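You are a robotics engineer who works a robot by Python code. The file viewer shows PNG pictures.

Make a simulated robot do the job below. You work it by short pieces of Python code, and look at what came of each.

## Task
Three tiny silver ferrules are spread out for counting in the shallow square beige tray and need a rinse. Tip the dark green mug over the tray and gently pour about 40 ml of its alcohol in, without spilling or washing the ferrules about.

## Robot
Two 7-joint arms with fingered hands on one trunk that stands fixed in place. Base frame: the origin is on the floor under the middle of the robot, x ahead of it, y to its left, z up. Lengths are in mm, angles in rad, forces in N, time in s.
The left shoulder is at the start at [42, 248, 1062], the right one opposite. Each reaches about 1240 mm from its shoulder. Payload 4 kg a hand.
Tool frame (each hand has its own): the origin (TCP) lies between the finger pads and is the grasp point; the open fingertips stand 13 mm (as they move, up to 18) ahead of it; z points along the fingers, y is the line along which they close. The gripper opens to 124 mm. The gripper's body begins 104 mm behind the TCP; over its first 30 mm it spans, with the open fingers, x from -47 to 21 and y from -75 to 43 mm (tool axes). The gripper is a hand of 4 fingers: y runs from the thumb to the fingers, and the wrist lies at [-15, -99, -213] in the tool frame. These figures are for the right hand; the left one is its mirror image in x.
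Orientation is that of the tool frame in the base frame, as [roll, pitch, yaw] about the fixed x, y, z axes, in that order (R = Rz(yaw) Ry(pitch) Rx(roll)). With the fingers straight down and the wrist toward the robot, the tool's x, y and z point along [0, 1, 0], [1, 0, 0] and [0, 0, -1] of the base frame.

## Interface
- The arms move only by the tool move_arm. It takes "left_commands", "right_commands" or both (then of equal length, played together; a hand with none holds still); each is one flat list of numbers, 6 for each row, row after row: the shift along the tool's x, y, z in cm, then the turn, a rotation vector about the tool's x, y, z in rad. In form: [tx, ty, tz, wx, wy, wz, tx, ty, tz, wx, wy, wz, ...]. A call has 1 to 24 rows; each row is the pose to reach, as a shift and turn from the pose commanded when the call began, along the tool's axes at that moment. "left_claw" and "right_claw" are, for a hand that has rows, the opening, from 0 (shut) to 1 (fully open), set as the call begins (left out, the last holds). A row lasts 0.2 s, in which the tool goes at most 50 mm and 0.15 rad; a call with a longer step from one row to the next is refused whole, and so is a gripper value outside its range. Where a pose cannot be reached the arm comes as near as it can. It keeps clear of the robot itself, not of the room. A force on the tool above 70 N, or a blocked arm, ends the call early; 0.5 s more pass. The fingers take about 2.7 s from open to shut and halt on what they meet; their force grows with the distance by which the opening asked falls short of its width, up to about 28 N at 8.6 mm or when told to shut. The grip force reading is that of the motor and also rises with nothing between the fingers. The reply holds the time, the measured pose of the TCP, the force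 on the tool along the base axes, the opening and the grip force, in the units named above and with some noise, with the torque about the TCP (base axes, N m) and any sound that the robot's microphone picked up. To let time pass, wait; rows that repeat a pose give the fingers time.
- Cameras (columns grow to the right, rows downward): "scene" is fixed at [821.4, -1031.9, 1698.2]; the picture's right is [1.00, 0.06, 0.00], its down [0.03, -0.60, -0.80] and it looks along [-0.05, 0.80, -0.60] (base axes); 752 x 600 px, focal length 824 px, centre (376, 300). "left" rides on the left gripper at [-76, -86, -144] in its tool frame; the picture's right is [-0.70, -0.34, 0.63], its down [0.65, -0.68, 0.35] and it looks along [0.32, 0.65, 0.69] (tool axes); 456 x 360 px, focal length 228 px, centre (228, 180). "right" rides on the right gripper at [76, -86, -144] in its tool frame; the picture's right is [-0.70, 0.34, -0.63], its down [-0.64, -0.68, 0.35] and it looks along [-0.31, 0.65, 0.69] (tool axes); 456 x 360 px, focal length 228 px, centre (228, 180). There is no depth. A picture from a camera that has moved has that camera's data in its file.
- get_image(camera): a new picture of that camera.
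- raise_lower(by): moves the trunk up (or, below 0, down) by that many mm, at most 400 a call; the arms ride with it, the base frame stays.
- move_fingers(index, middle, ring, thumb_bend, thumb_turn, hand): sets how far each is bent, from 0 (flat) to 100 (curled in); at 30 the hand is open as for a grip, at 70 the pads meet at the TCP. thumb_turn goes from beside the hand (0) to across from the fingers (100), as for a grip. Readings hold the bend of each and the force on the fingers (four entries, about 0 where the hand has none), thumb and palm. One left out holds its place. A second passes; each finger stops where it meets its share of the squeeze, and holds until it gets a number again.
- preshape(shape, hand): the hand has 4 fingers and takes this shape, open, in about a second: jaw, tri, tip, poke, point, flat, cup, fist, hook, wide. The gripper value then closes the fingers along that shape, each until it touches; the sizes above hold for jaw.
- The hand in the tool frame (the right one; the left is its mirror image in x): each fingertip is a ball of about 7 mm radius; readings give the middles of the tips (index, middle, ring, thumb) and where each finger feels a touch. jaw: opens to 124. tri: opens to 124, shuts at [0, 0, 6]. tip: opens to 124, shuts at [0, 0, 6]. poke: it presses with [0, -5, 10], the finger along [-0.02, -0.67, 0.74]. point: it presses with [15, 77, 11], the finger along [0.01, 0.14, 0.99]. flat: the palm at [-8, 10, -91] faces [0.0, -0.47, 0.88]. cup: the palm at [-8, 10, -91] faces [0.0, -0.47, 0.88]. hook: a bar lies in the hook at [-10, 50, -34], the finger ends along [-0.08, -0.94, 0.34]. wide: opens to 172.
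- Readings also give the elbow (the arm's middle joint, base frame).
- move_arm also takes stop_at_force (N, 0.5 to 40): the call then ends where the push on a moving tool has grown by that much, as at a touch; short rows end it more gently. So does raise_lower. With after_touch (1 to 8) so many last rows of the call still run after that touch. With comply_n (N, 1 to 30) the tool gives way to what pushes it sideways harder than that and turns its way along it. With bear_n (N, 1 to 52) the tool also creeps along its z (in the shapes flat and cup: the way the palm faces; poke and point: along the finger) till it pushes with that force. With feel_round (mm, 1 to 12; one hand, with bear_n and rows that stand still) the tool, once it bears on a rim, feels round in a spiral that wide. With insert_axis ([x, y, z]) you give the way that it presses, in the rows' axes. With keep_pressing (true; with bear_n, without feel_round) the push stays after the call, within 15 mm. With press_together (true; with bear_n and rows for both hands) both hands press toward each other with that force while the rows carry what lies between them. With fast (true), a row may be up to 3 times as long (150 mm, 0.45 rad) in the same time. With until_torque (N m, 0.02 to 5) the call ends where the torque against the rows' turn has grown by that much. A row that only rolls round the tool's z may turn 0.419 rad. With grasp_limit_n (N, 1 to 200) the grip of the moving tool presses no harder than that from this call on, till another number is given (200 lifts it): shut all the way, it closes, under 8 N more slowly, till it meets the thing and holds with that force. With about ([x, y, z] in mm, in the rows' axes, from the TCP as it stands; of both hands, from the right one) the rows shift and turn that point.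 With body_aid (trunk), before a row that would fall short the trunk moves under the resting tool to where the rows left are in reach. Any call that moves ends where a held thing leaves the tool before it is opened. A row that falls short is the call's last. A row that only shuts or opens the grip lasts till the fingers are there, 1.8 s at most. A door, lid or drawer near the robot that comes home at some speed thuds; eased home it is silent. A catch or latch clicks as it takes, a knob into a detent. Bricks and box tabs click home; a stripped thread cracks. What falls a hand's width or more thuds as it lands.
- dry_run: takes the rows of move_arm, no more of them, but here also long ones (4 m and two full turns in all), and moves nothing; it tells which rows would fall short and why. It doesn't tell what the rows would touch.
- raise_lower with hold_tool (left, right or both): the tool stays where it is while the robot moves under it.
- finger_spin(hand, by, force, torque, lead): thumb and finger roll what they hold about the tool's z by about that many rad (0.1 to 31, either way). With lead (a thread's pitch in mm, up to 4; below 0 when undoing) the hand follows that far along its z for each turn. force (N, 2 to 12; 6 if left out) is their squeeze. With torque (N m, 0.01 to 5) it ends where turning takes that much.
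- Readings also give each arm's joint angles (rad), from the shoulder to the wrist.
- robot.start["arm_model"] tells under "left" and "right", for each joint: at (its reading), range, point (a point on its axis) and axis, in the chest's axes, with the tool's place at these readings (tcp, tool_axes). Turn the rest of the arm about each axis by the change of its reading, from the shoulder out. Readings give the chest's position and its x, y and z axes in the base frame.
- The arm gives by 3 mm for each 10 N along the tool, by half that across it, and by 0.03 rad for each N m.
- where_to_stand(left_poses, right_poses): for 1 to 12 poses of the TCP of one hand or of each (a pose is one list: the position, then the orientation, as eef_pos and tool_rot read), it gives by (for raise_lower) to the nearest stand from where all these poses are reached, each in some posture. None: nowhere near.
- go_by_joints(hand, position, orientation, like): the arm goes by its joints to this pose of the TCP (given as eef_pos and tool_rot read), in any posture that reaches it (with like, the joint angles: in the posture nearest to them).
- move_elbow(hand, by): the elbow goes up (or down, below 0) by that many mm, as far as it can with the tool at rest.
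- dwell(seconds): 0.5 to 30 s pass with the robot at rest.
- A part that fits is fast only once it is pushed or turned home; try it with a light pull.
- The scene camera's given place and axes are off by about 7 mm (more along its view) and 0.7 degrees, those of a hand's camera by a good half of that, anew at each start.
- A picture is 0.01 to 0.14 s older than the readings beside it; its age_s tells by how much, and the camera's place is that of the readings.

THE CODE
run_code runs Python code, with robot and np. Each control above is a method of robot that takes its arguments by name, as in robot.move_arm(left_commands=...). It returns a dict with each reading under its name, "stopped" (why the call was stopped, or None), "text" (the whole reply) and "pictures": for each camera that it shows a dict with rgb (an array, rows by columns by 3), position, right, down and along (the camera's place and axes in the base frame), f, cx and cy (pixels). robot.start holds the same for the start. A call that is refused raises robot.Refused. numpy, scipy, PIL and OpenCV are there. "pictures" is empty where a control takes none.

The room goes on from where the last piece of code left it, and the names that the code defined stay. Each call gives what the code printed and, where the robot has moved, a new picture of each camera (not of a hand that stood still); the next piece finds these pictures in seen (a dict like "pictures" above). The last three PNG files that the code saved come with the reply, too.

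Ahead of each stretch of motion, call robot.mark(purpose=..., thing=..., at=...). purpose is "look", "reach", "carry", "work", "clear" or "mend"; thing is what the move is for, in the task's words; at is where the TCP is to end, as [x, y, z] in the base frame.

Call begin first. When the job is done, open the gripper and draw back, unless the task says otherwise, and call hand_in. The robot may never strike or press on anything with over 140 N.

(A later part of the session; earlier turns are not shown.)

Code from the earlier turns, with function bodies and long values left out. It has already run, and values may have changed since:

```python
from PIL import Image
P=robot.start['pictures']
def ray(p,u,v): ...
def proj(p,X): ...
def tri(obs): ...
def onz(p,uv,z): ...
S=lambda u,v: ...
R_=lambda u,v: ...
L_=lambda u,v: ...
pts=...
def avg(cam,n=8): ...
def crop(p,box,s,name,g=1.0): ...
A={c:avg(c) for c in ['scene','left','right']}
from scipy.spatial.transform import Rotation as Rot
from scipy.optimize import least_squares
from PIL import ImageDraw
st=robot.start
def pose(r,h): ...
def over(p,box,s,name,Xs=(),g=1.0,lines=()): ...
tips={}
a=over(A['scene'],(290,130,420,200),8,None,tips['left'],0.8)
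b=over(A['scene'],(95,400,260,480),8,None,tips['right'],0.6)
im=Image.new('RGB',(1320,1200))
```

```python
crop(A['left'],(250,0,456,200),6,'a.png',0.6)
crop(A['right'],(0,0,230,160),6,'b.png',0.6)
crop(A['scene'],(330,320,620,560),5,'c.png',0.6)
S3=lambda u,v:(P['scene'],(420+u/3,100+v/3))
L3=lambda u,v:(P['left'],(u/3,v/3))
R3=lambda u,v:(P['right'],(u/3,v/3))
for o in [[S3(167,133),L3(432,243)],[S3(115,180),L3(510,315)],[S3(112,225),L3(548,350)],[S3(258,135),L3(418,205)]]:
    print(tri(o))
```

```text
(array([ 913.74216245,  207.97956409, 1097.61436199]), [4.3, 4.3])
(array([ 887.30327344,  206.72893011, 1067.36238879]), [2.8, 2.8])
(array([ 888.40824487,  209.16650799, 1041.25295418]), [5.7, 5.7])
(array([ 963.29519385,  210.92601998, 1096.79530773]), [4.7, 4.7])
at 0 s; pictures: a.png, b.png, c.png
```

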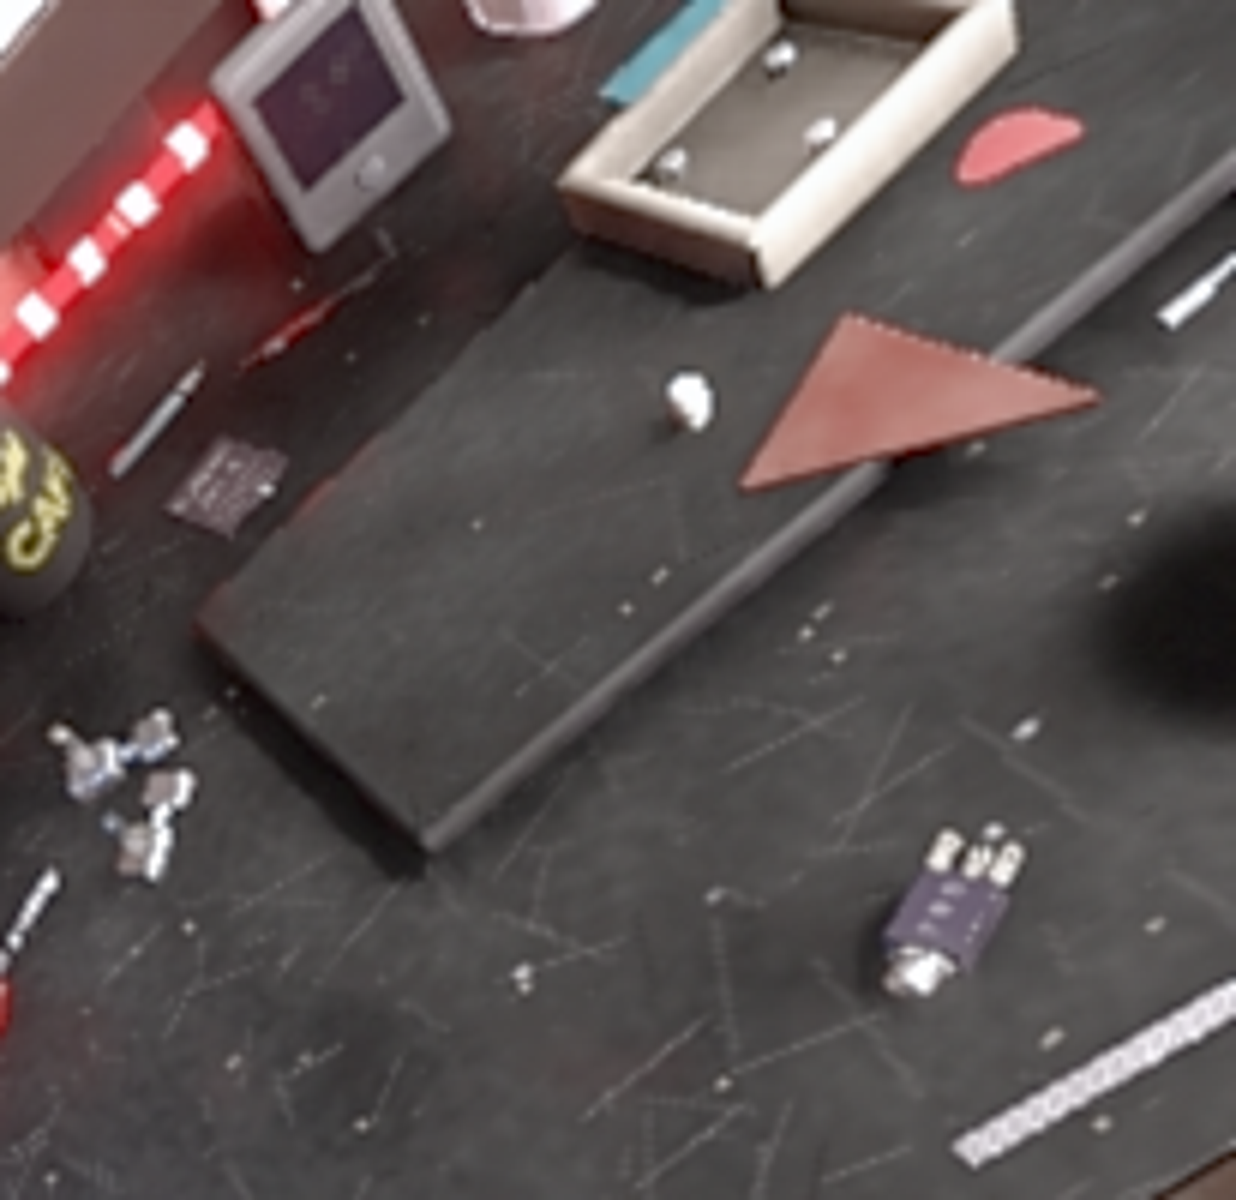

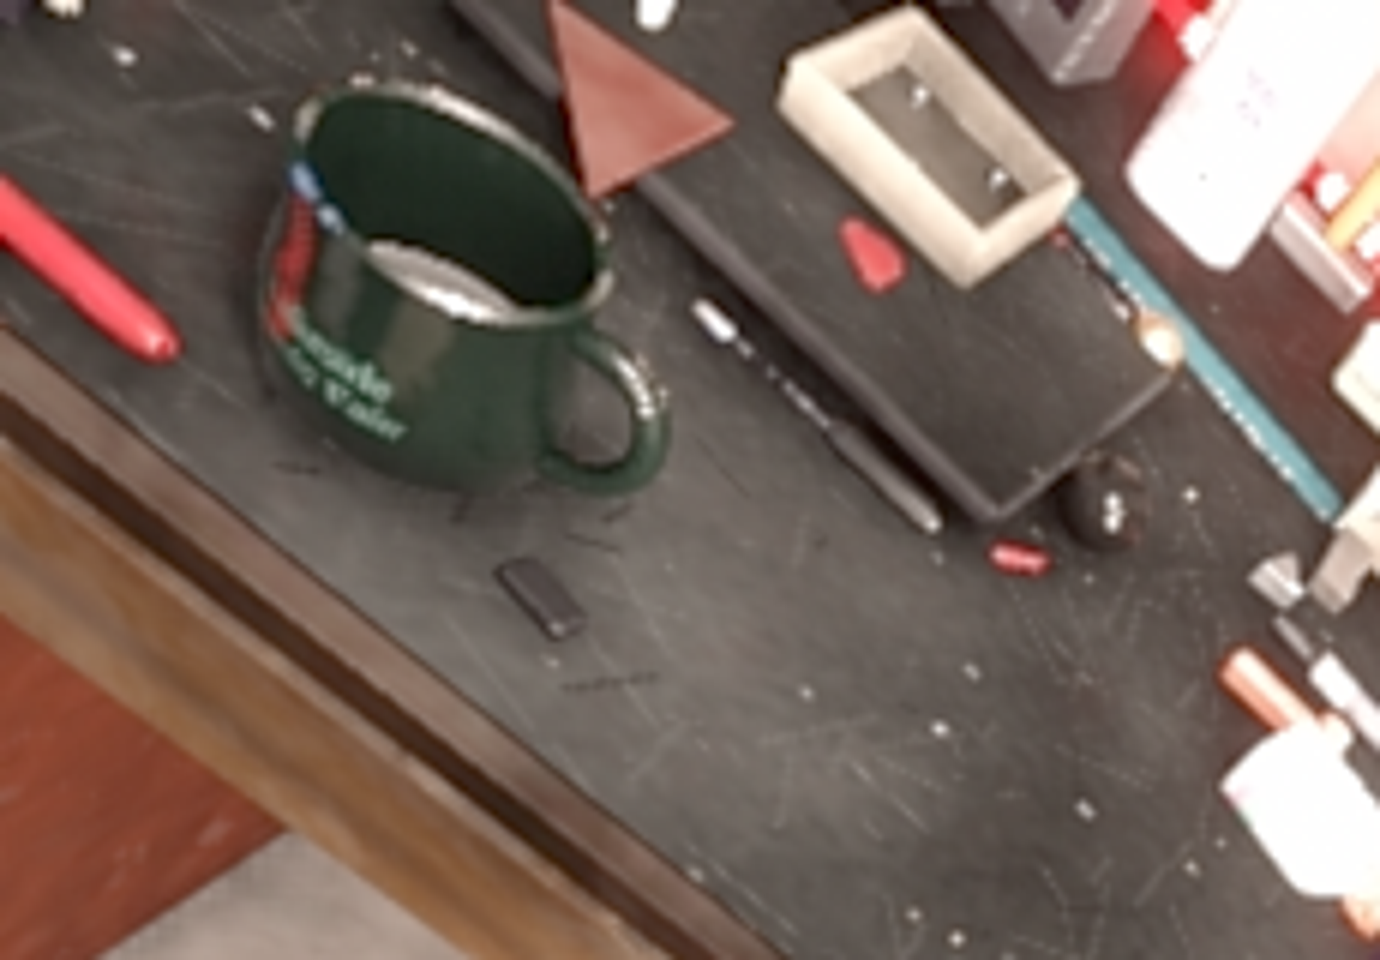

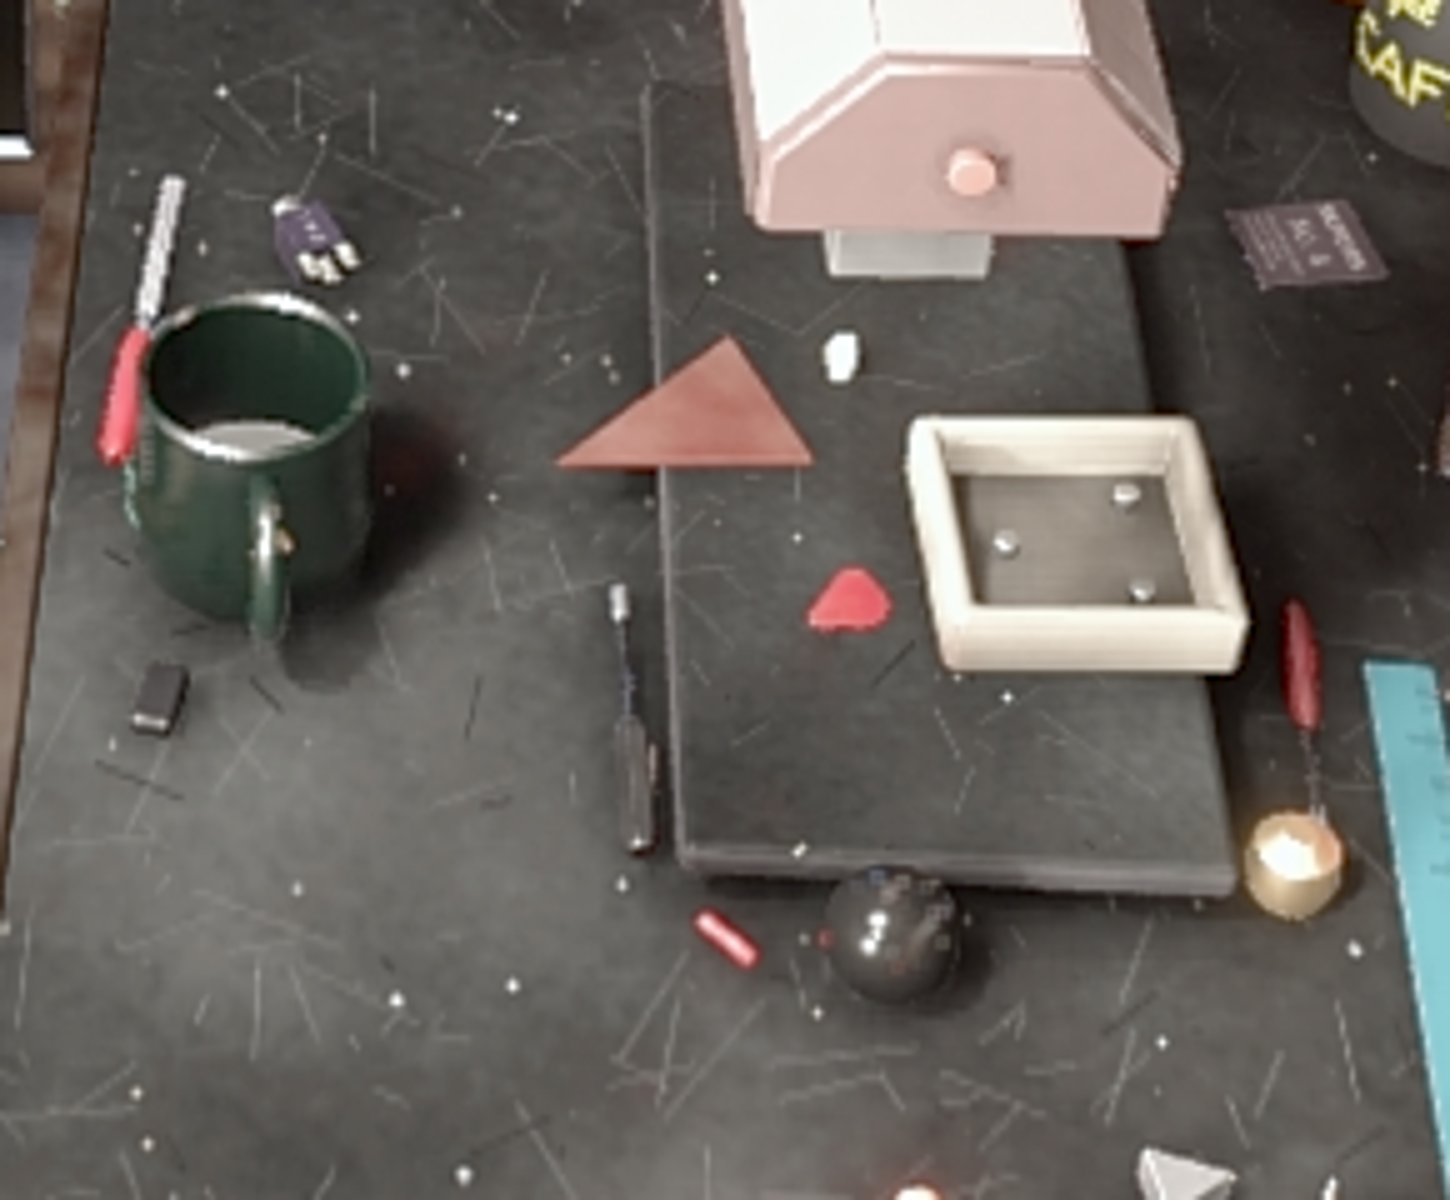

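```python
s_=lambda u,v:('scene',(330+u/5,320+v/5))
r_=lambda u,v:('right',(u/6,v/6))
l_=lambda u,v:('left',(250+u/6,v/6))
s3=lambda u,v:('scene',(420+u/3,100+v/3)); l3=lambda u,v:('left',(u/3,v/3))
bench={'s1':[s_(403,370),r_(260,117),l_(1025,728)],'s2':[s_(352,316),r_(124,56),l_(993,830)],
's3':[s_(396,999),r_(939,728)],'s4':[s_(513,985),r_(971,671)],'s5':[s_(297,888),r_(806,692)],'s6':[s_(622,884),r_(938,558)],
's7':[s_(463,1174),r_(1085,808)],'s8':[s_(136,1093),r_(913,914)],'s9':[s_(147,1143),r_(957,938)],'s10':[s_(1355,948),r_(1190,494)],
's11':[s_(505,115),l_(521,978)],'s12':[s_(457,212),l_(714,895)],'s13':[s_(222,92),l_(722,1083)],'s14':[s_(463,459),l_(1136,517),r_(407,48)],
's16':[s_(566,357),l_(838,656)],'s16b':[s_(606,360),l_(806,632)],'s17':[s_(203,247),l_(1051,1038)],'s18':[s_(112,744),r_(553,662)]}
other={'bs':[s_(712,277),l_(626,608)],'triA':[s_(553,463),r_(588,199),l_(1104,399)],'triB':[s_(728,335),l_(738,490)],'triC':[s_(815,463),r_(735,123),l_(848,313)],
'file':[s_(174,178),l_(960,1156)],'f1':[s_(1126,494),r_(921,94),l_(672,163)],'f2':[s_(1142,590),r_(998,179),l_(779,58)],'f3':[s_(1006,543),l_(820,133)],
'red':[s_(727,938),r_(1020,558)],'sd':[s_(619,602),r_(714,320),l_(1185,308)],
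'lampTL':[s3(167,133),l3(432,243)],'lampSL':[s3(115,180),l3(510,315)],'lampTR':[s3(258,135),l3(418,205)]}
known=[('scene',(388.4,178.1),tips['left'][0]),('scene',(306.9,171.9),tips['left'][3]),('scene',(230,460.6),tips['right'][2]),('scene',(114.4,438.75),tips['right'][3]),
('right',(130+495/5,130+195/5),tips['right'][0]),('right',(130+555/5,130+247/5),tips['right'][1]),('right',(130+627/5,130+290/5),tips['right'][2]),
('left',(160+318/5,130+208/5),tips['left'][0]),('left',(160+257/5,130+263/5),tips['left'][1]),('left',(160+183/5,130+302/5),tips['left'][2])]
def corr(p,x):
    B=np.array([p['right'],p['down'],p['along']],float).T
    U,_,Vt=np.linalg.svd(B);B=U@Vt
    q=dict(p);q['position']=np.array(p['position'])+B@x[:3]
    B2=B@Rot.from_rotvec(x[3:6]).as_matrix()
    q['right'],q['down'],q['along']=B2.T
    return q
cams=['scene','left','right']
allp={**bench,**other};names=list(allp)
X0=np.array([tri([(A[c],uv) for c,uv in allp[n]])[0] for n in names])
def res(x,verbose=False):
    C={c:corr(A[c],x[6*i:6*i+6]) for i,c in enumerate(cams)}
    zb=x[18];X=x[19:].reshape(-1,3);r=[]
    for n,Xi in zip(names,X):
        for c,uv in allp[n]:
            e=proj(C[c],Xi)[0]-uv;r+=list(e/(0.35 if n in bench else 0.6))
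            if verbose and np.abs(e).max()>0.7:print(n,c,e.round(2))
        if n in bench:r.append((Xi[2]-zb)/0.3)
    for c,uv,Xk in known:
        e=proj(C[c],Xk)[0]-uv;r+=list(e/2.0)
        if verbose:print('known',c,e.round(1))
    r+=list(x[0:3]/[4,4,7])+list(x[3:6]/0.007)
    for i in (6,12): r+=list(x[i:i+3]/[2.3,2.3,3.5])+list(x[i+3:i+6]/0.0045)
    return np.array(r)
x0=np.r_[np.zeros(18),755,X0.ravel()]
sol=least_squares(res,x0,loss='soft_l1',x_scale='jac');x=sol.x;res(x,True)
CX={c:x[6*i:6*i+6] for i,c in enumerate(cams)}
print({c:v.round(4) for c,v in CX.items()},'bench',x[18], 'sd',np.sqrt(np.diag(np.linalg.inv(sol.jac.T@sol.jac)))[18:22])
for n,Xi in zip(names,x[19:].reshape(-1,3)):print(n,Xi.round(1))
C={c:corr(A[c],CX[c]) for c in cams}
```

```text
s10 right [ -0.08 -17.08]
s13 scene [4.43 0.37]
s13 left [ 0.09 21.21]
s14 scene [-0.73  0.14]
s14 left [-3.55 10.06]
s14 right [ 4.56 27.8 ]
bs scene [ 0.77 -0.4 ]
bs left [1.27 0.39]
lampSL scene [-0.15  0.88]
known scene [-0.1  1. ]
known scene [-0.3  0.2]
known scene [-0.6  0.4]
known scene [-1.9  0.5]
known right [-0.4 -0.5]
known right [-0.7 -0.3]
known right [ 0.7 -0.3]
known left [-0.2 -0.5]
known left [-0.5 -0.5]
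known left [-0.1 -0.8]
{'scene': array([-5.9122e+00, -5.1030e-01,  1.0171e+00,  4.0000e-03,  6.0000e-03,
        1.8000e-03]), 'left': array([-1.0710e-01, -5.2070e-01,  5.7338e+00, -4.2000e-03, -1.0000e-03,
       -3.4000e-03]), 'right': array([ 3.5981e+00,  6.4360e-01, -6.0400e-01, -8.0000e-04,  4.9000e-03,
        8.0000e-04])} bench 761.4335943349022 sd [1.9913883  1.68863387 1.46788768 2.00826259]
s1 [822.9 -29.1 761.3]
s2 [805.2  -4.  761.4]
s3 [ 825.4 -285.7  761.4]
s4 [ 858.2 -279.1  761.4]
s5 [ 796.3 -248.   761.4]
s6 [ 889.8 -241.5  761.4]
s7 [ 844.7 -342.9  761.4]
s8 [ 754.9 -321.7  761.5]
s9 [ 759.1 -337.8  761.4]
s10 [1097.  -254.1  761.5]
s11 [856.9 105.1 761.4]
s12 [839.8  51.3 761.4]
s13 [763.4 111.2 761.6]
s14 [841.7 -70.8 761.8]
s16 [876.5 -20.1 761.4]
s16b [889.8 -21.  761.4]
s17 [753.2  28.  761.4]
s18 [ 739.1 -196.9  761.5]
bs [926.1   5.2 777.5]
triA [871.  -96.1 786.3]
triB [927.6 -35.  787.4]
triC [952.1 -91.8 787. ]
file [741.3  62.3 762.7]
f1 [1045.6 -109.1  795.1]
f2 [1045.6 -149.4  795. ]
f3 [1007.  -131.4  794.8]
red [ 919.  -261.3  764. ]
sd [ 890.9 -135.9  766.8]
lampTL [ 915.9  212.3 1097.8]
lampSL [ 889.1  210.5 1067.4]
lampTR [ 965.8  215.6 1096.9]
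at 0 s; pictures: none, as the robot has not moved
```

```python
for k in ['s10','s13','s14']: bench.pop(k)
other.pop('bs')
allp={**bench,**other};names=list(allp)
X0=np.array([tri([(A[c],uv) for c,uv in allp[n]])[0] for n in names])
x0=np.r_[np.zeros(18),755,X0.ravel()]
sol=least_squares(res,x0,loss='soft_l1',x_scale='jac');x=sol.x;res(x,True)
CX={c:x[6*i:6*i+6] for i,c in enumerate(cams)}
print({c:v.round(4) for c,v in CX.items()},'bench',x[18])
PT=dict(zip(names,x[19:].reshape(-1,3)))
for n in other:print(n,PT[n].round(1))
C={c:corr(A[c],CX[c]) for c in cams}
# rim centreline
rs=[(340+u/10,365+v/10) for u,v in [(190,290),(215,220),(270,182),(350,153),(440,150),(520,170),(590,220),(626,290),(615,360),(560,420),(480,455),(400,463),(320,447),(250,408),(205,355)]]
rr=[(30+u/10,v/10) for u,v in [(205,210),(240,160),(310,145),(400,160),(490,195),(580,250),(650,320),(700,400),(705,470),(660,520),(580,535),(480,515),(390,475),(300,415),(245,360),(205,300)]]
def rimres(y):
    r=[]
    for c,l in (('scene',rs),('right',rr)):
        for uv in l:
            X=onz(C[c],uv,y[2]);r.append(np.hypot(*(X[:2]-y[:2]))-y[3])
    return r
f=least_squares(rimres,[777,-113,831,33]);print('rim',f.x,np.round(f.fun,1));rim=f.x
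ls=[(340+u/10,365+v/10) for u,v in [(295,412),(340,397),(400,391),(460,395),(525,417)]]
lr=[(30+u/10,v/10) for u,v in [(320,402),(380,407),(440,428),(500,465),(550,505)]]
for z in [785,790,795,800]:
    print(z,[round(np.hypot(*(onz(C[c],uv,z)[:2]-rim[:2])),1) for c,l in (('scene',ls),('right',lr)) for uv in l])
# lamp near end
for uv in [(185,795),(428,800)]: print(onz(C['scene'],(420+uv[0]/3,100+uv[1]/3),1042))
for uv in [(258,693),(385,693)]: print(onz(C['scene'],(420+uv[0]/3,100+uv[1]/3),1097))
```

```text
lampSL scene [-0.14  0.73]
lampTR scene [ 0.07 -0.71]
known scene [0.2 0.9]
known scene [-0.  0.]
known scene [-0.8  0.2]
known scene [-1.8  0.3]
known right [-0.3 -0.4]
known right [-0.7 -0.2]
known right [ 0.6 -0.3]
known left [-0.2 -0.5]
known left [-0.6 -0.5]
known left [-0.2 -0.8]
{'scene': array([-4.4846e+00, -1.5315e+00,  3.2220e-01,  3.0000e-03,  4.7000e-03,
        1.1000e-03]), 'left': array([-2.6260e-01, -4.0560e-01,  5.5844e+00, -3.5000e-03, -0.0000e+00,
       -3.5000e-03]), 'right': array([ 3.3618e+00,  2.2520e-01, -1.3140e+00, -2.4000e-03,  5.7000e-03,
        8.0000e-04])} bench 761.0451808647663
triA [870.8 -96.6 786.4]
triB [927.4 -35.6 787.5]
triC [952.  -92.3 787.1]
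file [741.1  61.9 762.4]
f1 [1045.5 -109.7  795.3]
f2 [1045.5 -150.   795.2]
f3 [1006.9 -132.1  795. ]
red [ 919.2 -261.5  763.7]
sd [ 890.8 -136.5  766.9]
lampTL [ 915.5  212.  1097.9]
lampSL [ 888.7  210.2 1067.5]
lampTR [ 965.3  215.3 1097. ]
rim [ 777.07041959 -118.63124981  839.45087797   33.94237785] [-1.   0.6  0.2  0.7  0.7  0.6 -0.3 -0.6 -0.4 -0.1  0.3  0.4 -0.4 -1.3
 -1.5 -1.1 -0.1  0.1 -0.3 -0.2  0.1 -0.4  0.2  0.5  0.6  0.8  0.5  0.3
  0.5  0.4  0.4]
785 [np.float64(37.1), np.float64(37.6), np.float64(37.6), np.float64(37.7), np.float64(37.0), np.float64(36.7), np.float64(38.6), np.float64(39.0), np.float64(37.8), np.float64(37.0)]
790 [np.float64(32.5), np.float64(32.6), np.float64(32.4), np.float64(32.7), np.float64(32.6), np.float64(32.0), np.float64(33.3), np.float64(33.6), np.float64(32.6), np.float64(32.3)]
795 [np.float64(28.3), np.float64(27.7), np.float64(27.2), np.float64(27.7), np.float64(28.5), np.float64(27.5), np.float64(28.1), np.float64(28.1), np.float64(27.4), np.float64(27.7)]
800 [np.float64(24.3), np.float64(23.0), np.float64(22.0), np.float64(22.8), np.float64(24.7), np.float64(23.3), np.float64(23.0), np.float64(22.7), np.float64(22.3), np.float64(23.5)]
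[ 905.61151302 -273.88456558 1042.        ]
[1002.95019189 -271.53241629 1042.        ]
[ 929.47016302 -275.45501928 1097.        ]
[ 978.74375922 -272.71355052 1097.        ]
at 0 s; pictures: none, as the robot has not moved
```

```python
T=lambda u,v:(500+u/10,390+v/10)
# tray corners, scene + others
obs={'o-+':[('scene',T(135,140)),r_(797,55),l_(752,232)],'o++':[('scene',T(678,142)),r_(912,12),l_(568,183)],'o+-':[('scene',T(785,535)),r_(1072,184)],'o--':[('scene',T(205,535)),r_(975,240)],
'fl++':[('scene',T(632,250)),r_(905,64)],'b--':[('scene',T(195,638)),r_(966,287)],'b-+':[r_(781,108),l_(768,288)]}
for k,o in obs.items(): print(k,*[np.round(a,1) for a in tri([(C[c],uv) for c,uv in o])])
for z in (790,792,794):
    print(z,'floor',[onz(C['scene'],T(*uv),z)[:2].round(1) for uv in [(205,252),(632,250),(690,512)]],[onz(C['left'],l_(*uv)[1],z)[:2].round(1) for uv in [(782,22),(925,42),(637,178)]])
print('handle',tri([(C['scene'],(340+44.0,365+73.5)),(C['right'],(30+79,72))]))
th=np.linspace(0,2*np.pi,73)
def circ(c,r,z): return np.c_[c[0]+r*np.cos(th),c[1]+r*np.sin(th),np.full_like(th,z)]
prof=[(839.5,36),(825,36.5),(810,38),(795,39),(780,38),(770,35),(761,30)]
L=[circ(rim,r,z) for z,r in prof]
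over(C['scene'],(340,365,430,465),10,'a.png',[],0.5,L)
over(C['right'],(30,0,130,100),10,'b.png',[],0.5,L)
# box at the right end of the bench
crop(A['scene'],(150,480,550,600),3,'c.png',0.6)
```

```text
o-+ [982.5 -90.7 807.4] [1.4 1.4 1.1]
o++ [1065.7  -86.6  805. ] [1.  0.6 1.4]
o+- [1071.5 -168.6  804.2] [0.4 0.4]
o-- [ 986.7 -171.4  804.7] [1.4 1.4]
fl++ [1060.8  -93.9  789.4] [0.2 0.2]
b-- [ 986.4 -176.6  787.3] [0.6 0.6]
b-+ [982.1 -91.  785.8] [0.3 0.3]
790 floor [array([994.1, -99. ]), array([1060.6,  -94.9]), array([1062.1, -150.4])] [array([1062.6, -164.7]), array([1009.6, -168.9]), array([1057.3, -104.8])]
792 floor [array([ 993.7, -101. ]), array([1060. ,  -96.9]), array([1061.6, -152.3])] [array([1060.4, -163.2]), array([1007.6, -167.4]), array([1055.1, -103.6])]
794 floor [array([ 993.3, -103.1]), array([1059.5,  -99. ]), array([1061. , -154.2])] [array([1058.2, -161.7]), array([1005.7, -165.9]), array([1052.9, -102.4])]
handle (array([ 786.07779628, -179.62878722,  813.65454567]), [2.5, 2.5])
at 0 s; pictures: a.png, b.png, c.png
```

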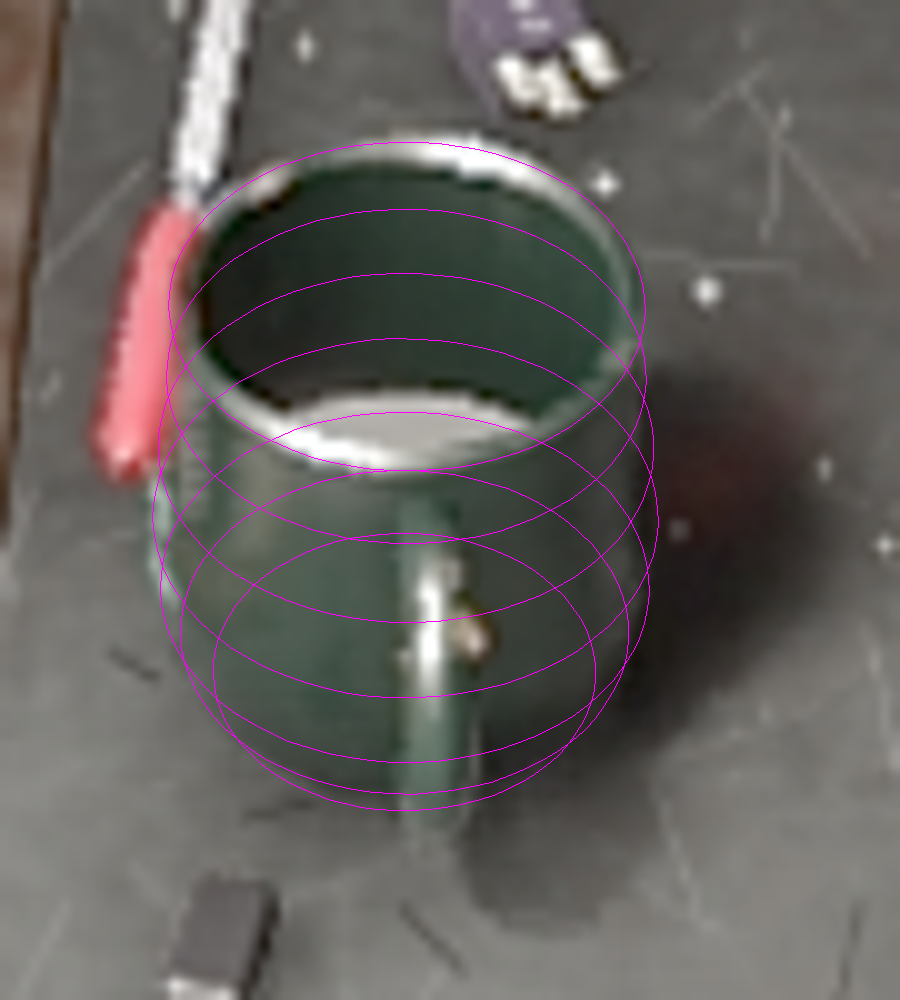

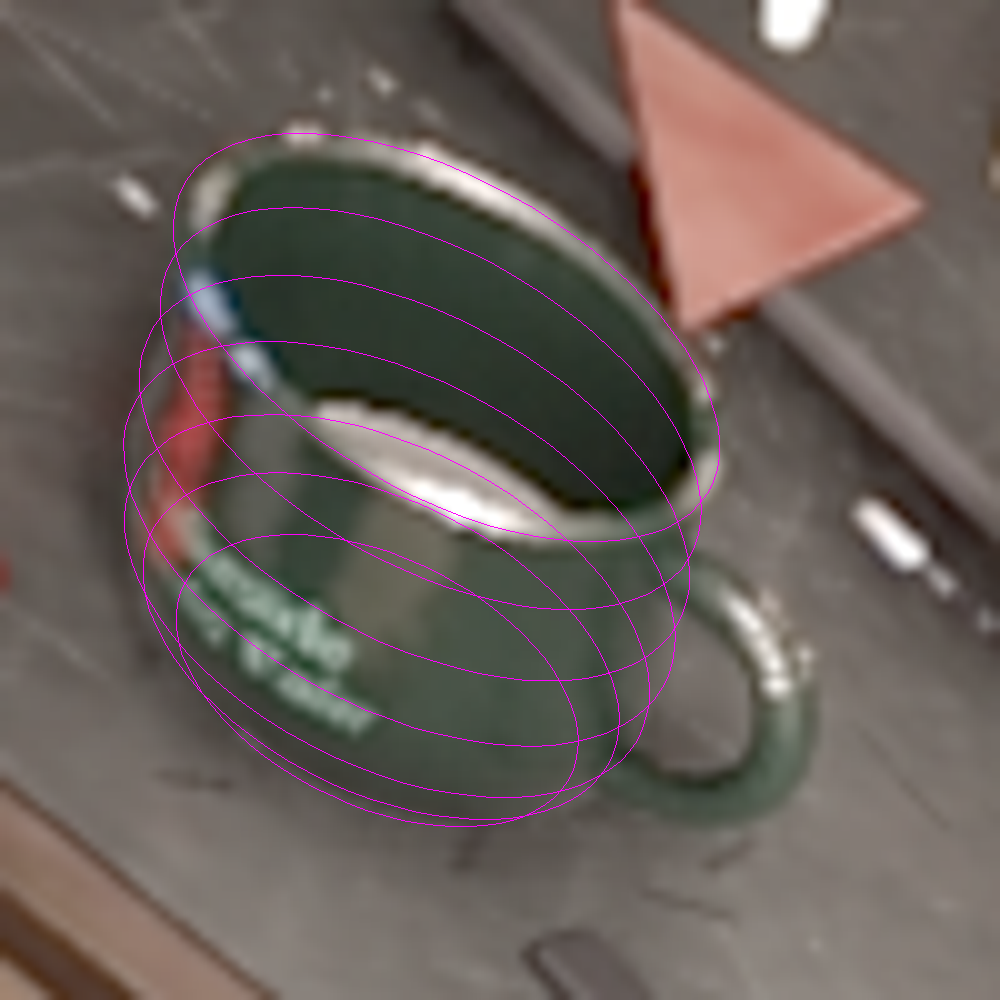

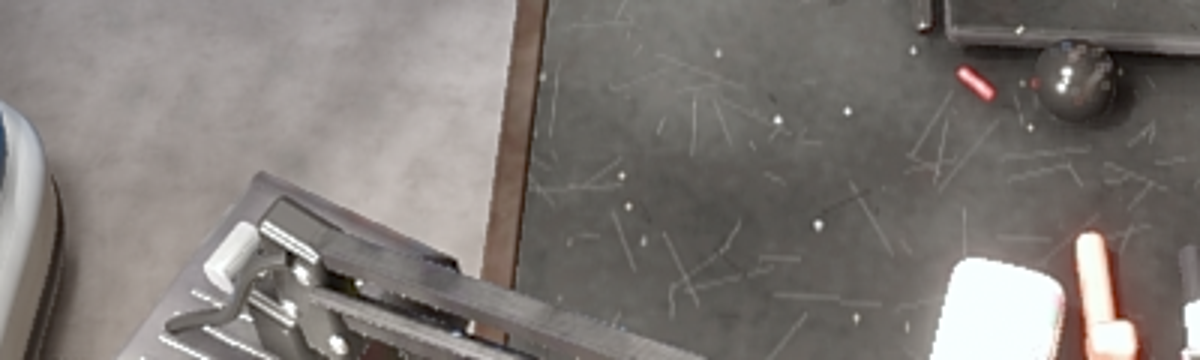

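```python
crop(A['scene'],(170,520,450,600),5,'a.png',0.7)
crop(A['right'],(160,100,456,360),5,'b.png',0.6)
print(tri([(C['scene'],(150+260/3,480+174/3)),(C['right'],(130+248/5,130+472/5))]))
print(tri([(C['scene'],(150+457/3,480+262/3)),(C['right'],(130+520/5,130+325/5))]))
for uv in [(330,450),(320,560),(355,250)]: print(onz(C['scene'],uv,761))
```

```text
(array([ 614.15028937, -412.56386588,  869.30330422]), [2.5, 2.5])
(array([ 703.61298457, -463.4256013 ,  891.17427456]), [0.4, 0.4])
[ 701.82425885 -160.9207764   761.        ]
[ 707.84126102 -358.97092523  761.        ]
[698.98968835 397.94215243 761.        ]
at 0 s; pictures: a.png, b.png
```

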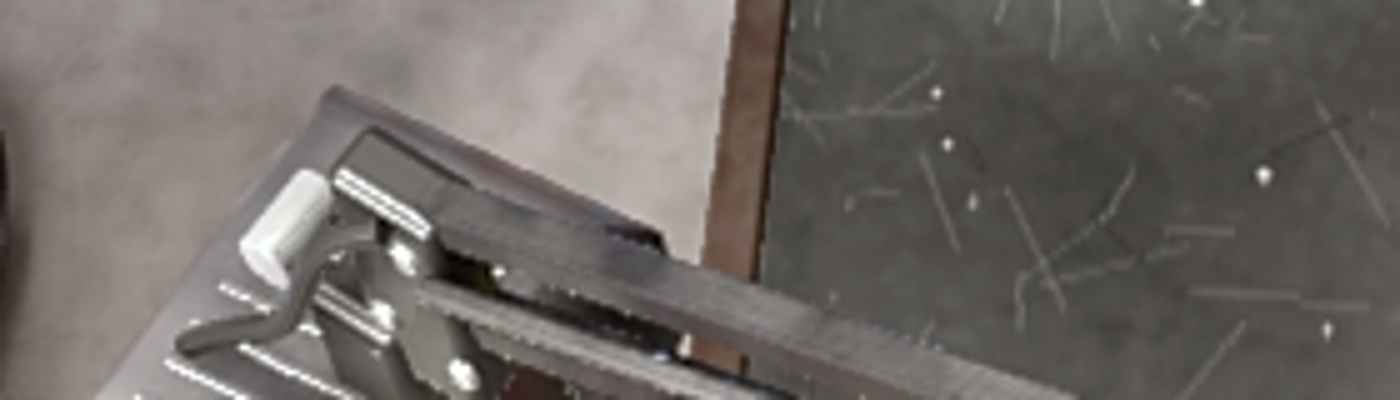

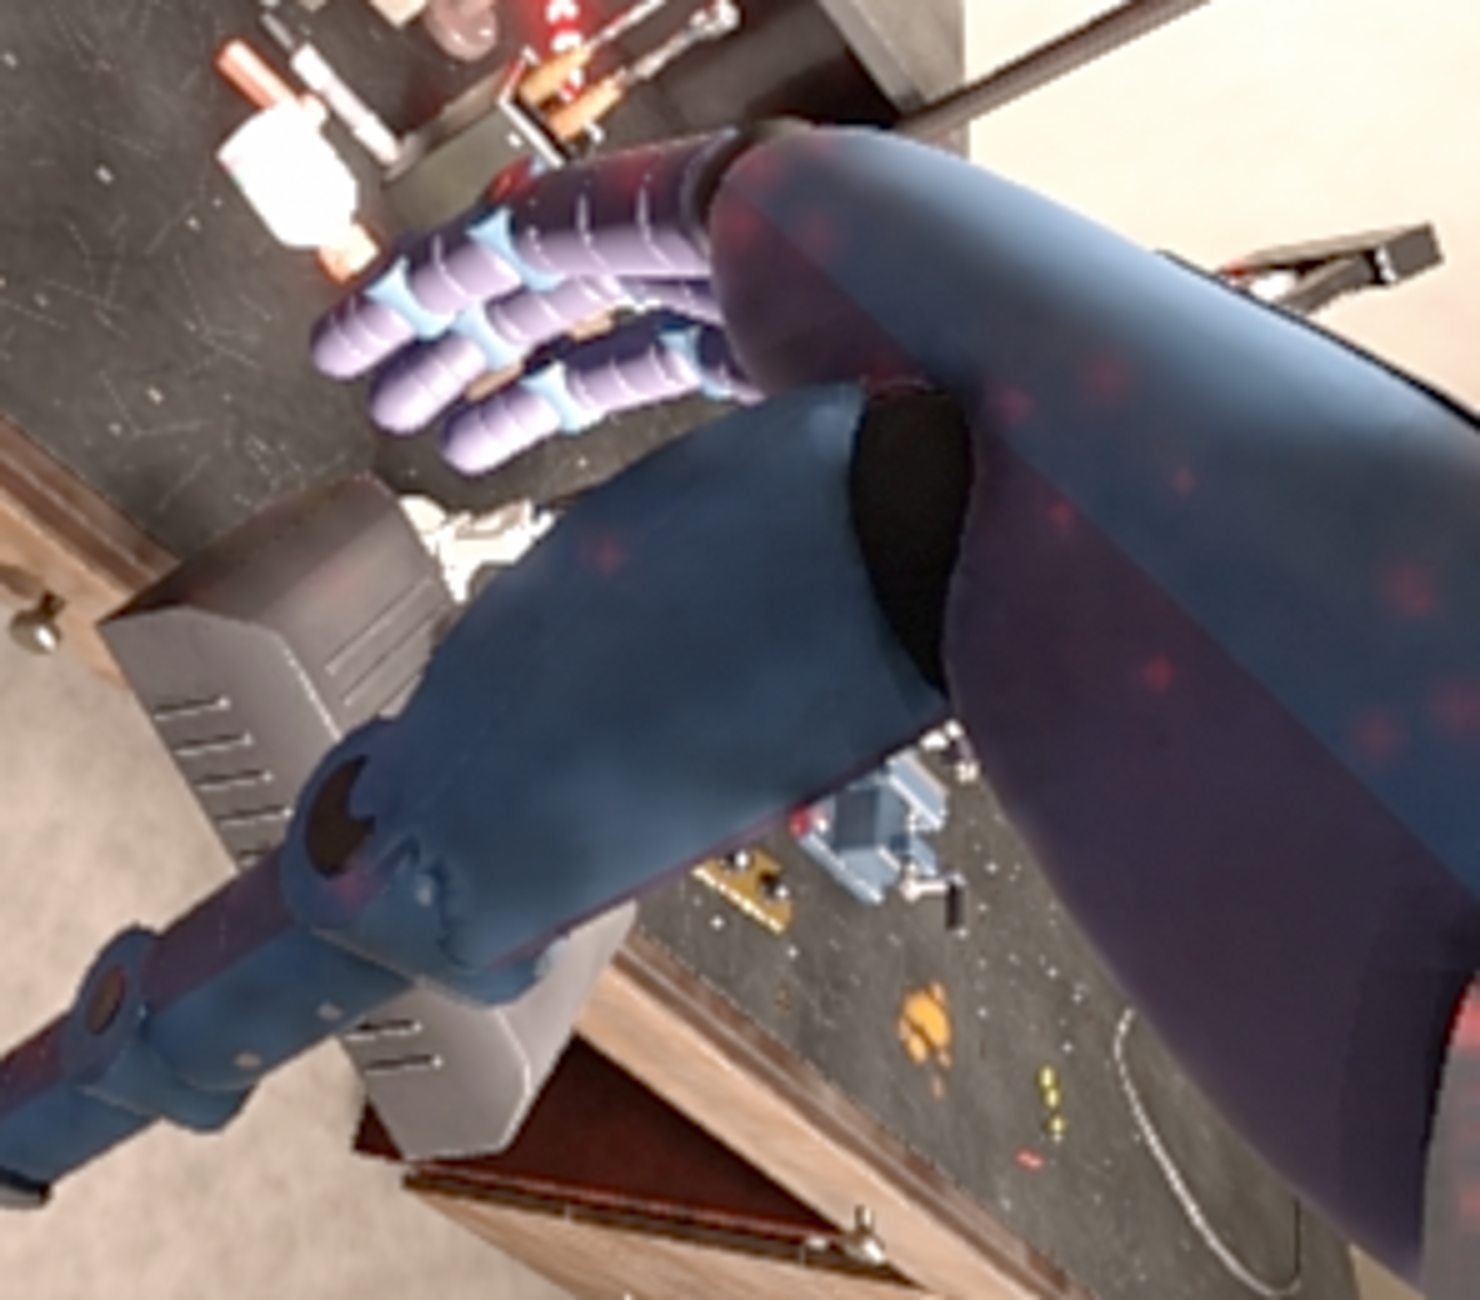

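```python
sa=lambda u,v:(C['scene'],(170+u/5,520+v/5)); rb=lambda u,v:(C['right'],(160+u/5,100+v/5))
for n,o in {'elbowtop':[sa(372,130),rb(1432,228)],'elbowtop2':[sa(335,175),rb(1442,262)],'bolt':[sa(402,257),rb(1383,265)],'bolt2':[sa(380,312),rb(1383,265)],'bolt3':[sa(462,372),rb(1275,285)],
 'vent1':[sa(222,287),rb(222,703)],'vent1b':[sa(222,287),rb(158,716)],'vent2':[sa(170,362),rb(178,752)],'vent2b':[sa(170,362),rb(245,740)],'c':[sa(335,90),rb(100,622)],'c2':[sa(660,235),rb(375,475)]}.items():
    X,e=tri(o);print(n,X.round(0),e)
for z in (869,900,925):
    print(z,[onz(C['right'],rb(*uv)[1],z)[:2].round(0) for uv in [(100,622),(175,612),(275,630),(450,600),(375,475),(410,1158),(505,1150),(528,1065),(635,905)]])
```

```text
elbowtop [ 711. -573. 1135.] [44.7, 44.7]
elbowtop2 [ 708. -582. 1134.] [45.5, 45.5]
bolt [ 720. -589. 1124.] [46.5, 46.5]
bolt2 [ 721. -595. 1123.] [50.8, 50.8]
bolt3 [ 731. -595. 1103.] [48.0, 48.0]
vent1 [ 607. -463.  871.] [7.8, 7.8]
vent1b [ 601. -453.  854.] [6.0, 6.0]
vent2 [ 595. -468.  849.] [9.5, 9.5]
vent2b [ 601. -479.  867.] [11.1, 11.1]
c [ 615. -413.  870.] [2.7, 2.7]
c2 [ 703. -464.  893.] [0.3, 0.3]
869 [array([ 612., -414.]), array([ 630., -433.]), array([ 647., -467.]), array([ 704., -527.]), array([ 724., -478.]), array([ 538., -578.]), array([ 554., -614.]), array([ 580., -616.]), array([ 652., -653.])]
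900 [array([ 597., -404.]), array([ 612., -421.]), array([ 628., -451.]), array([ 678., -505.]), array([ 697., -460.]), array([ 531., -550.]), array([ 545., -582.]), array([ 568., -584.]), array([ 633., -617.])]
925 [array([ 584., -396.]), array([ 598., -411.]), array([ 612., -438.]), array([ 658., -487.]), array([ 675., -447.]), array([ 524., -527.]), array([ 538., -557.]), array([ 558., -558.]), array([ 617., -588.])]
at 0 s; pictures: none, as the robot has not moved
```

```python
AM=st['arm_model']['right']
q0=np.array(AM['at']);JP=np.array(AM['point']);JA=np.array(AM['axis']);JA/=np.linalg.norm(JA,axis=1)[:,None];RNG=np.array(AM['range'])
def orth(M):
    U,_,Vt=np.linalg.svd(M);return U@Vt
def chest(r): return np.array(r['chest position']),orth(np.array(r['chest axes']).T)
TA=orth(np.array(AM['tool_axes']).T)
def fk(q,ch=chest(st)):
    R=np.eye(3);t=np.zeros(3);pts=[]
    for i in range(7):
        pts.append(R@JP[i]+t)
        Ri=Rot.from_rotvec(JA[i]*(q[i]-q0[i])).as_matrix()
        t=R@(JP[i]-Ri@JP[i])+t;R=R@Ri
    p=R@np.array(AM['tcp'])+t
    return ch[0]+ch[1]@p,ch[1]@R@TA,ch[0]+np.array(pts)@ch[1].T
p,R,pts=fk(q0);print(p,Rot.from_matrix(R).as_euler('xyz'),pts.round(0), [(R.T@(a-p)).round(0) for a in pts[5:]])
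def swivel(pts):
    s,e,w=pts[1],pts[3],pts[5];a=(w-s)/np.linalg.norm(w-s)
    d=np.array([0,0,-1.])+a*a[2];d/=np.linalg.norm(d);o=np.cross(d,a)
    if o[1]>0:o=-o
    return np.arctan2((e-s)@o,(e-s)@d)
def ik(p,R,sw,qi,ch=chest(st)):
    def f(q):
        a,B,pts=fk(q,ch)
        return np.r_[(a-p),200*Rot.from_matrix(B@R.T).as_rotvec(),100*(swivel(pts)-sw)]
    s=least_squares(f,np.clip(qi,RNG[:,0]+.01,RNG[:,1]-.01),bounds=(RNG[:,0],RNG[:,1]));return s.x,np.abs(s.fun).max()
print('swivel now',np.degrees(swivel(pts)))
def Rgrasp(psi,al):
    psi,al=np.radians([psi,al]);h=np.array([np.cos(psi),np.sin(psi),0]);up=np.array([0,0,1.])
    z=h*np.cos(al)-up*np.sin(al);x=up*np.cos(al)+h*np.sin(al)
    return np.c_[x,np.cross(z,x),z]
def dbox(X,c,ang,h):
    d=(X-c)@Rot.from_euler('z',ang).as_matrix();return np.linalg.norm(np.maximum(np.abs(d)-h,0),axis=-1)
OBS={'lamp2':(np.array([622,-528,888.]),np.radians(-27),np.array([55,105,28.])),
'holder':(np.array([660,-535,970.]),np.radians(-27),np.array([45,45,70.])),
'lamp1':(np.array([946,-32,1068.]),np.radians(2),np.array([50,246,30.])),
'tube':(np.array([946,-32,1035.]),np.radians(2),np.array([22,240,12.])),
'bench':(np.array([1100,0,700.]),0,np.array([402,1200,61.]))}
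def clear(q,ch=chest(st)):
    p,R,pts=fk(q,ch);s=np.linspace(0,1,15)[:,None]
    X=np.r_[pts[3]+(pts[5]-pts[3])*s,pts[5]+(p+R@[-12,-30,-130]-pts[5])*s[::2],[p+R@[76,-86,-144]],[p+R@[-10,15,-90]]]
    rad=np.r_[np.linspace(60,48,15),np.linspace(50,42,8),25,35]
    return {k:int((dbox(X,*o)-rad).min()) for k,o in OBS.items()}
print(clear(q0))
mug=np.array([777.3,-118.7,761.])
for psi,al in [(88,25),(88,32),(95,30)]:
  for sw in (25,40,55,70,85):
    q,e=ik(mug+[0,0,45],Rgrasp(psi,al),np.radians(sw),q0);print(psi,al,sw,q.round(2),round(e,1),fk(q)[2][[3,5]].round(0).tolist(),clear(q))
```

```text
[ 548.08170864 -389.04898897 1019.13132968] [3.13815649e+00 3.97972923e-04 1.57087509e+00] [[  41. -162. 1063.]
 [  41. -248. 1063.]
 [  85. -393. 1026.]
 [ 218. -727.  960.]
 [ 311. -639. 1052.]
 [ 448. -404. 1232.]
 [ 481. -404. 1188.]] [array([ -15.,  -99., -213.]), array([ -15.,  -66., -169.])]
swivel now 60.466807866165304
{'lamp2': 166, 'holder': 93, 'lamp1': 327, 'tube': 360, 'bench': 338}
88 25 25 [ 0.58  0.38 -0.19  1.86  1.07 -1.07  0.82] 0.0 [[276.0, -433.0, 635.0], [671.0, -315.0, 883.0]] {'lamp2': 29, 'holder': 104, 'lamp1': 197, 'tube': 199, 'bench': 38}
88 25 40 [ 0.64  0.57 -0.38  1.86  1.15 -0.87  0.94] 0.0 [[281.0, -517.0, 686.0], [671.0, -315.0, 883.0]] {'lamp2': 13, 'holder': 90, 'lamp1': 197, 'tube': 199, 'bench': 38}
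88 25 55 [ 0.77  0.75 -0.63  1.86  1.21 -0.67  1.06] 0.0 [[294.0, -585.0, 756.0], [671.0, -315.0, 883.0]] {'lamp2': -2, 'holder': 71, 'lamp1': 197, 'tube': 199, 'bench': 38}
88 25 70 [ 0.98  0.89 -0.95  1.86  1.24 -0.47  1.19] 0.0 [[313.0, -633.0, 840.0], [671.0, -315.0, 883.0]] {'lamp2': -13, 'holder': 52, 'lamp1': 197, 'tube': 199, 'bench': 38}
88 25 85 [ 1.29  0.97 -1.36  1.86  1.19 -0.26  1.4 ] 0.0 [[337.0, -657.0, 933.0], [671.0, -315.0, 883.0]] {'lamp2': -20, 'holder': 38, 'lamp1': 197, 'tube': 199, 'bench': 38}
88 32 25 [ 0.61  0.37 -0.2   1.87  0.98 -1.16  0.83] 0.0 [[290.0, -431.0, 642.0], [672.0, -304.0, 906.0]] {'lamp2': 34, 'holder': 107, 'lamp1': 188, 'tube': 191, 'bench': 49}
88 32 40 [ 0.68  0.57 -0.4   1.87  1.06 -0.97  0.96] 0.0 [[295.0, -516.0, 694.0], [672.0, -304.0, 906.0]] {'lamp2': 16, 'holder': 89, 'lamp1': 188, 'tube': 191, 'bench': 49}
88 32 55 [ 0.81  0.74 -0.64  1.87  1.12 -0.78  1.09] 0.0 [[306.0, -584.0, 765.0], [672.0, -304.0, 906.0]] {'lamp2': 2, 'holder': 69, 'lamp1': 188, 'tube': 191, 'bench': 49}
88 32 70 [ 1.02  0.89 -0.96  1.87  1.15 -0.58  1.24] 0.0 [[323.0, -631.0, 851.0], [672.0, -304.0, 906.0]] {'lamp2': -8, 'holder': 51, 'lamp1': 188, 'tube': 191, 'bench': 49}
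88 32 85 [ 1.33  0.97 -1.38  1.87  1.11 -0.38  1.44] 0.0 [[345.0, -655.0, 945.0], [672.0, -304.0, 906.0]] {'lamp2': -14, 'holder': 42, 'lamp1': 188, 'tube': 191, 'bench': 49}
95 30 25 [ 0.64  0.38 -0.2   1.81  1.14 -1.18  0.7 ] 0.0 [[300.0, -432.0, 649.0], [695.0, -319.0, 900.0]] {'lamp2': 17, 'holder': 94, 'lamp1': 185, 'tube': 187, 'bench': 46}
95 30 40 [ 0.7   0.57 -0.4   1.81  1.25 -0.98  0.79] 0.0 [[304.0, -515.0, 700.0], [695.0, -319.0, 900.0]] {'lamp2': 0, 'holder': 74, 'lamp1': 185, 'tube': 187, 'bench': 46}
95 30 55 [ 0.83  0.74 -0.64  1.81  1.35 -0.78  0.86] 0.0 [[314.0, -581.0, 769.0], [695.0, -319.0, 900.0]] {'lamp2': -15, 'holder': 52, 'lamp1': 185, 'tube': 187, 'bench': 46}
95 30 70 [ 1.03  0.88 -0.97  1.81  1.46 -0.57  0.92] 0.0 [[329.0, -628.0, 852.0], [695.0, -319.0, 900.0]] {'lamp2': -25, 'holder': 33, 'lamp1': 185, 'tube': 187, 'bench': 46}
95 30 85 [ 1.33  0.95 -1.38  1.81  1.6  -0.35  0.94] 0.0 [[349.0, -651.0, 943.0], [695.0, -319.0, 900.0]] {'lamp2': -31, 'holder': 23, 'lamp1': 185, 'tube': 187, 'bench': 46}
at 0 s; pictures: none, as the robot has not moved
```

```python
def toolgrid(h,box,s,xpl,name):
    p,R=pose(st,h);L=[]
    for y in range(-120,101,20): L.append(np.array([p+R@[xpl,y,z] for z in (-240,20)]))
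    for z in range(-240,21,20): L.append(np.array([p+R@[xpl,y,z] for y in (-120,100)]))
    return over(C['scene'],box,s,name,[p],0.7,L)
toolgrid('right',(0,240,270,480),5,-35,'a.png')
toolgrid('left',(220,5,420,195),6,-12,'b.png')
def ontool(h,uv,xpl):
    p,R=pose(st,h);o,d=ray(C['scene'],*uv);o=R.T@(o-p);d=R.T@d;return (o+d*(xpl-o[0])/d[0]).round(0)
print('ring',[ontool('right',uv,xp) for uv,xp in [((95+1108/8,400+417/8),-35),((95+1045/8,400+253/8),-39),((95+715/8,400+10/8),-42)]])
print('mid',[ontool('right',uv,xp) for uv,xp in [((95+1138/8,400+172/8),-18)]])
print('thumb',[ontool('right',uv,xp) for uv,xp in [((95+190/8,400+215/8),-8),((95+260/8,400+20/8),-10)]])
print('index',[ontool('left',uv,xp) for uv,xp in [((290+795/8,130+310/8),-17),((290+770/8,130+177/8),-18)]])
print('thumbL',[ontool('left',uv,xp) for uv,xp in [((290+172/8,130+245/8),-8),((290+240/8,130+97/8),-10)]])
```

```text
ring [array([-35.,  79., -24.]), array([-39.,  75., -59.]), array([ -42.,   38., -104.])]
mid [array([-18.,  83., -54.])]
thumb [array([ -8., -54., -28.]), array([-10., -37., -68.])]
index [array([-17.,  71., -19.]), array([-18.,  65., -49.])]
thumbL [array([ -8., -59., -25.]), array([-10., -44., -60.])]
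at 0 s; pictures: a.png, b.png
```

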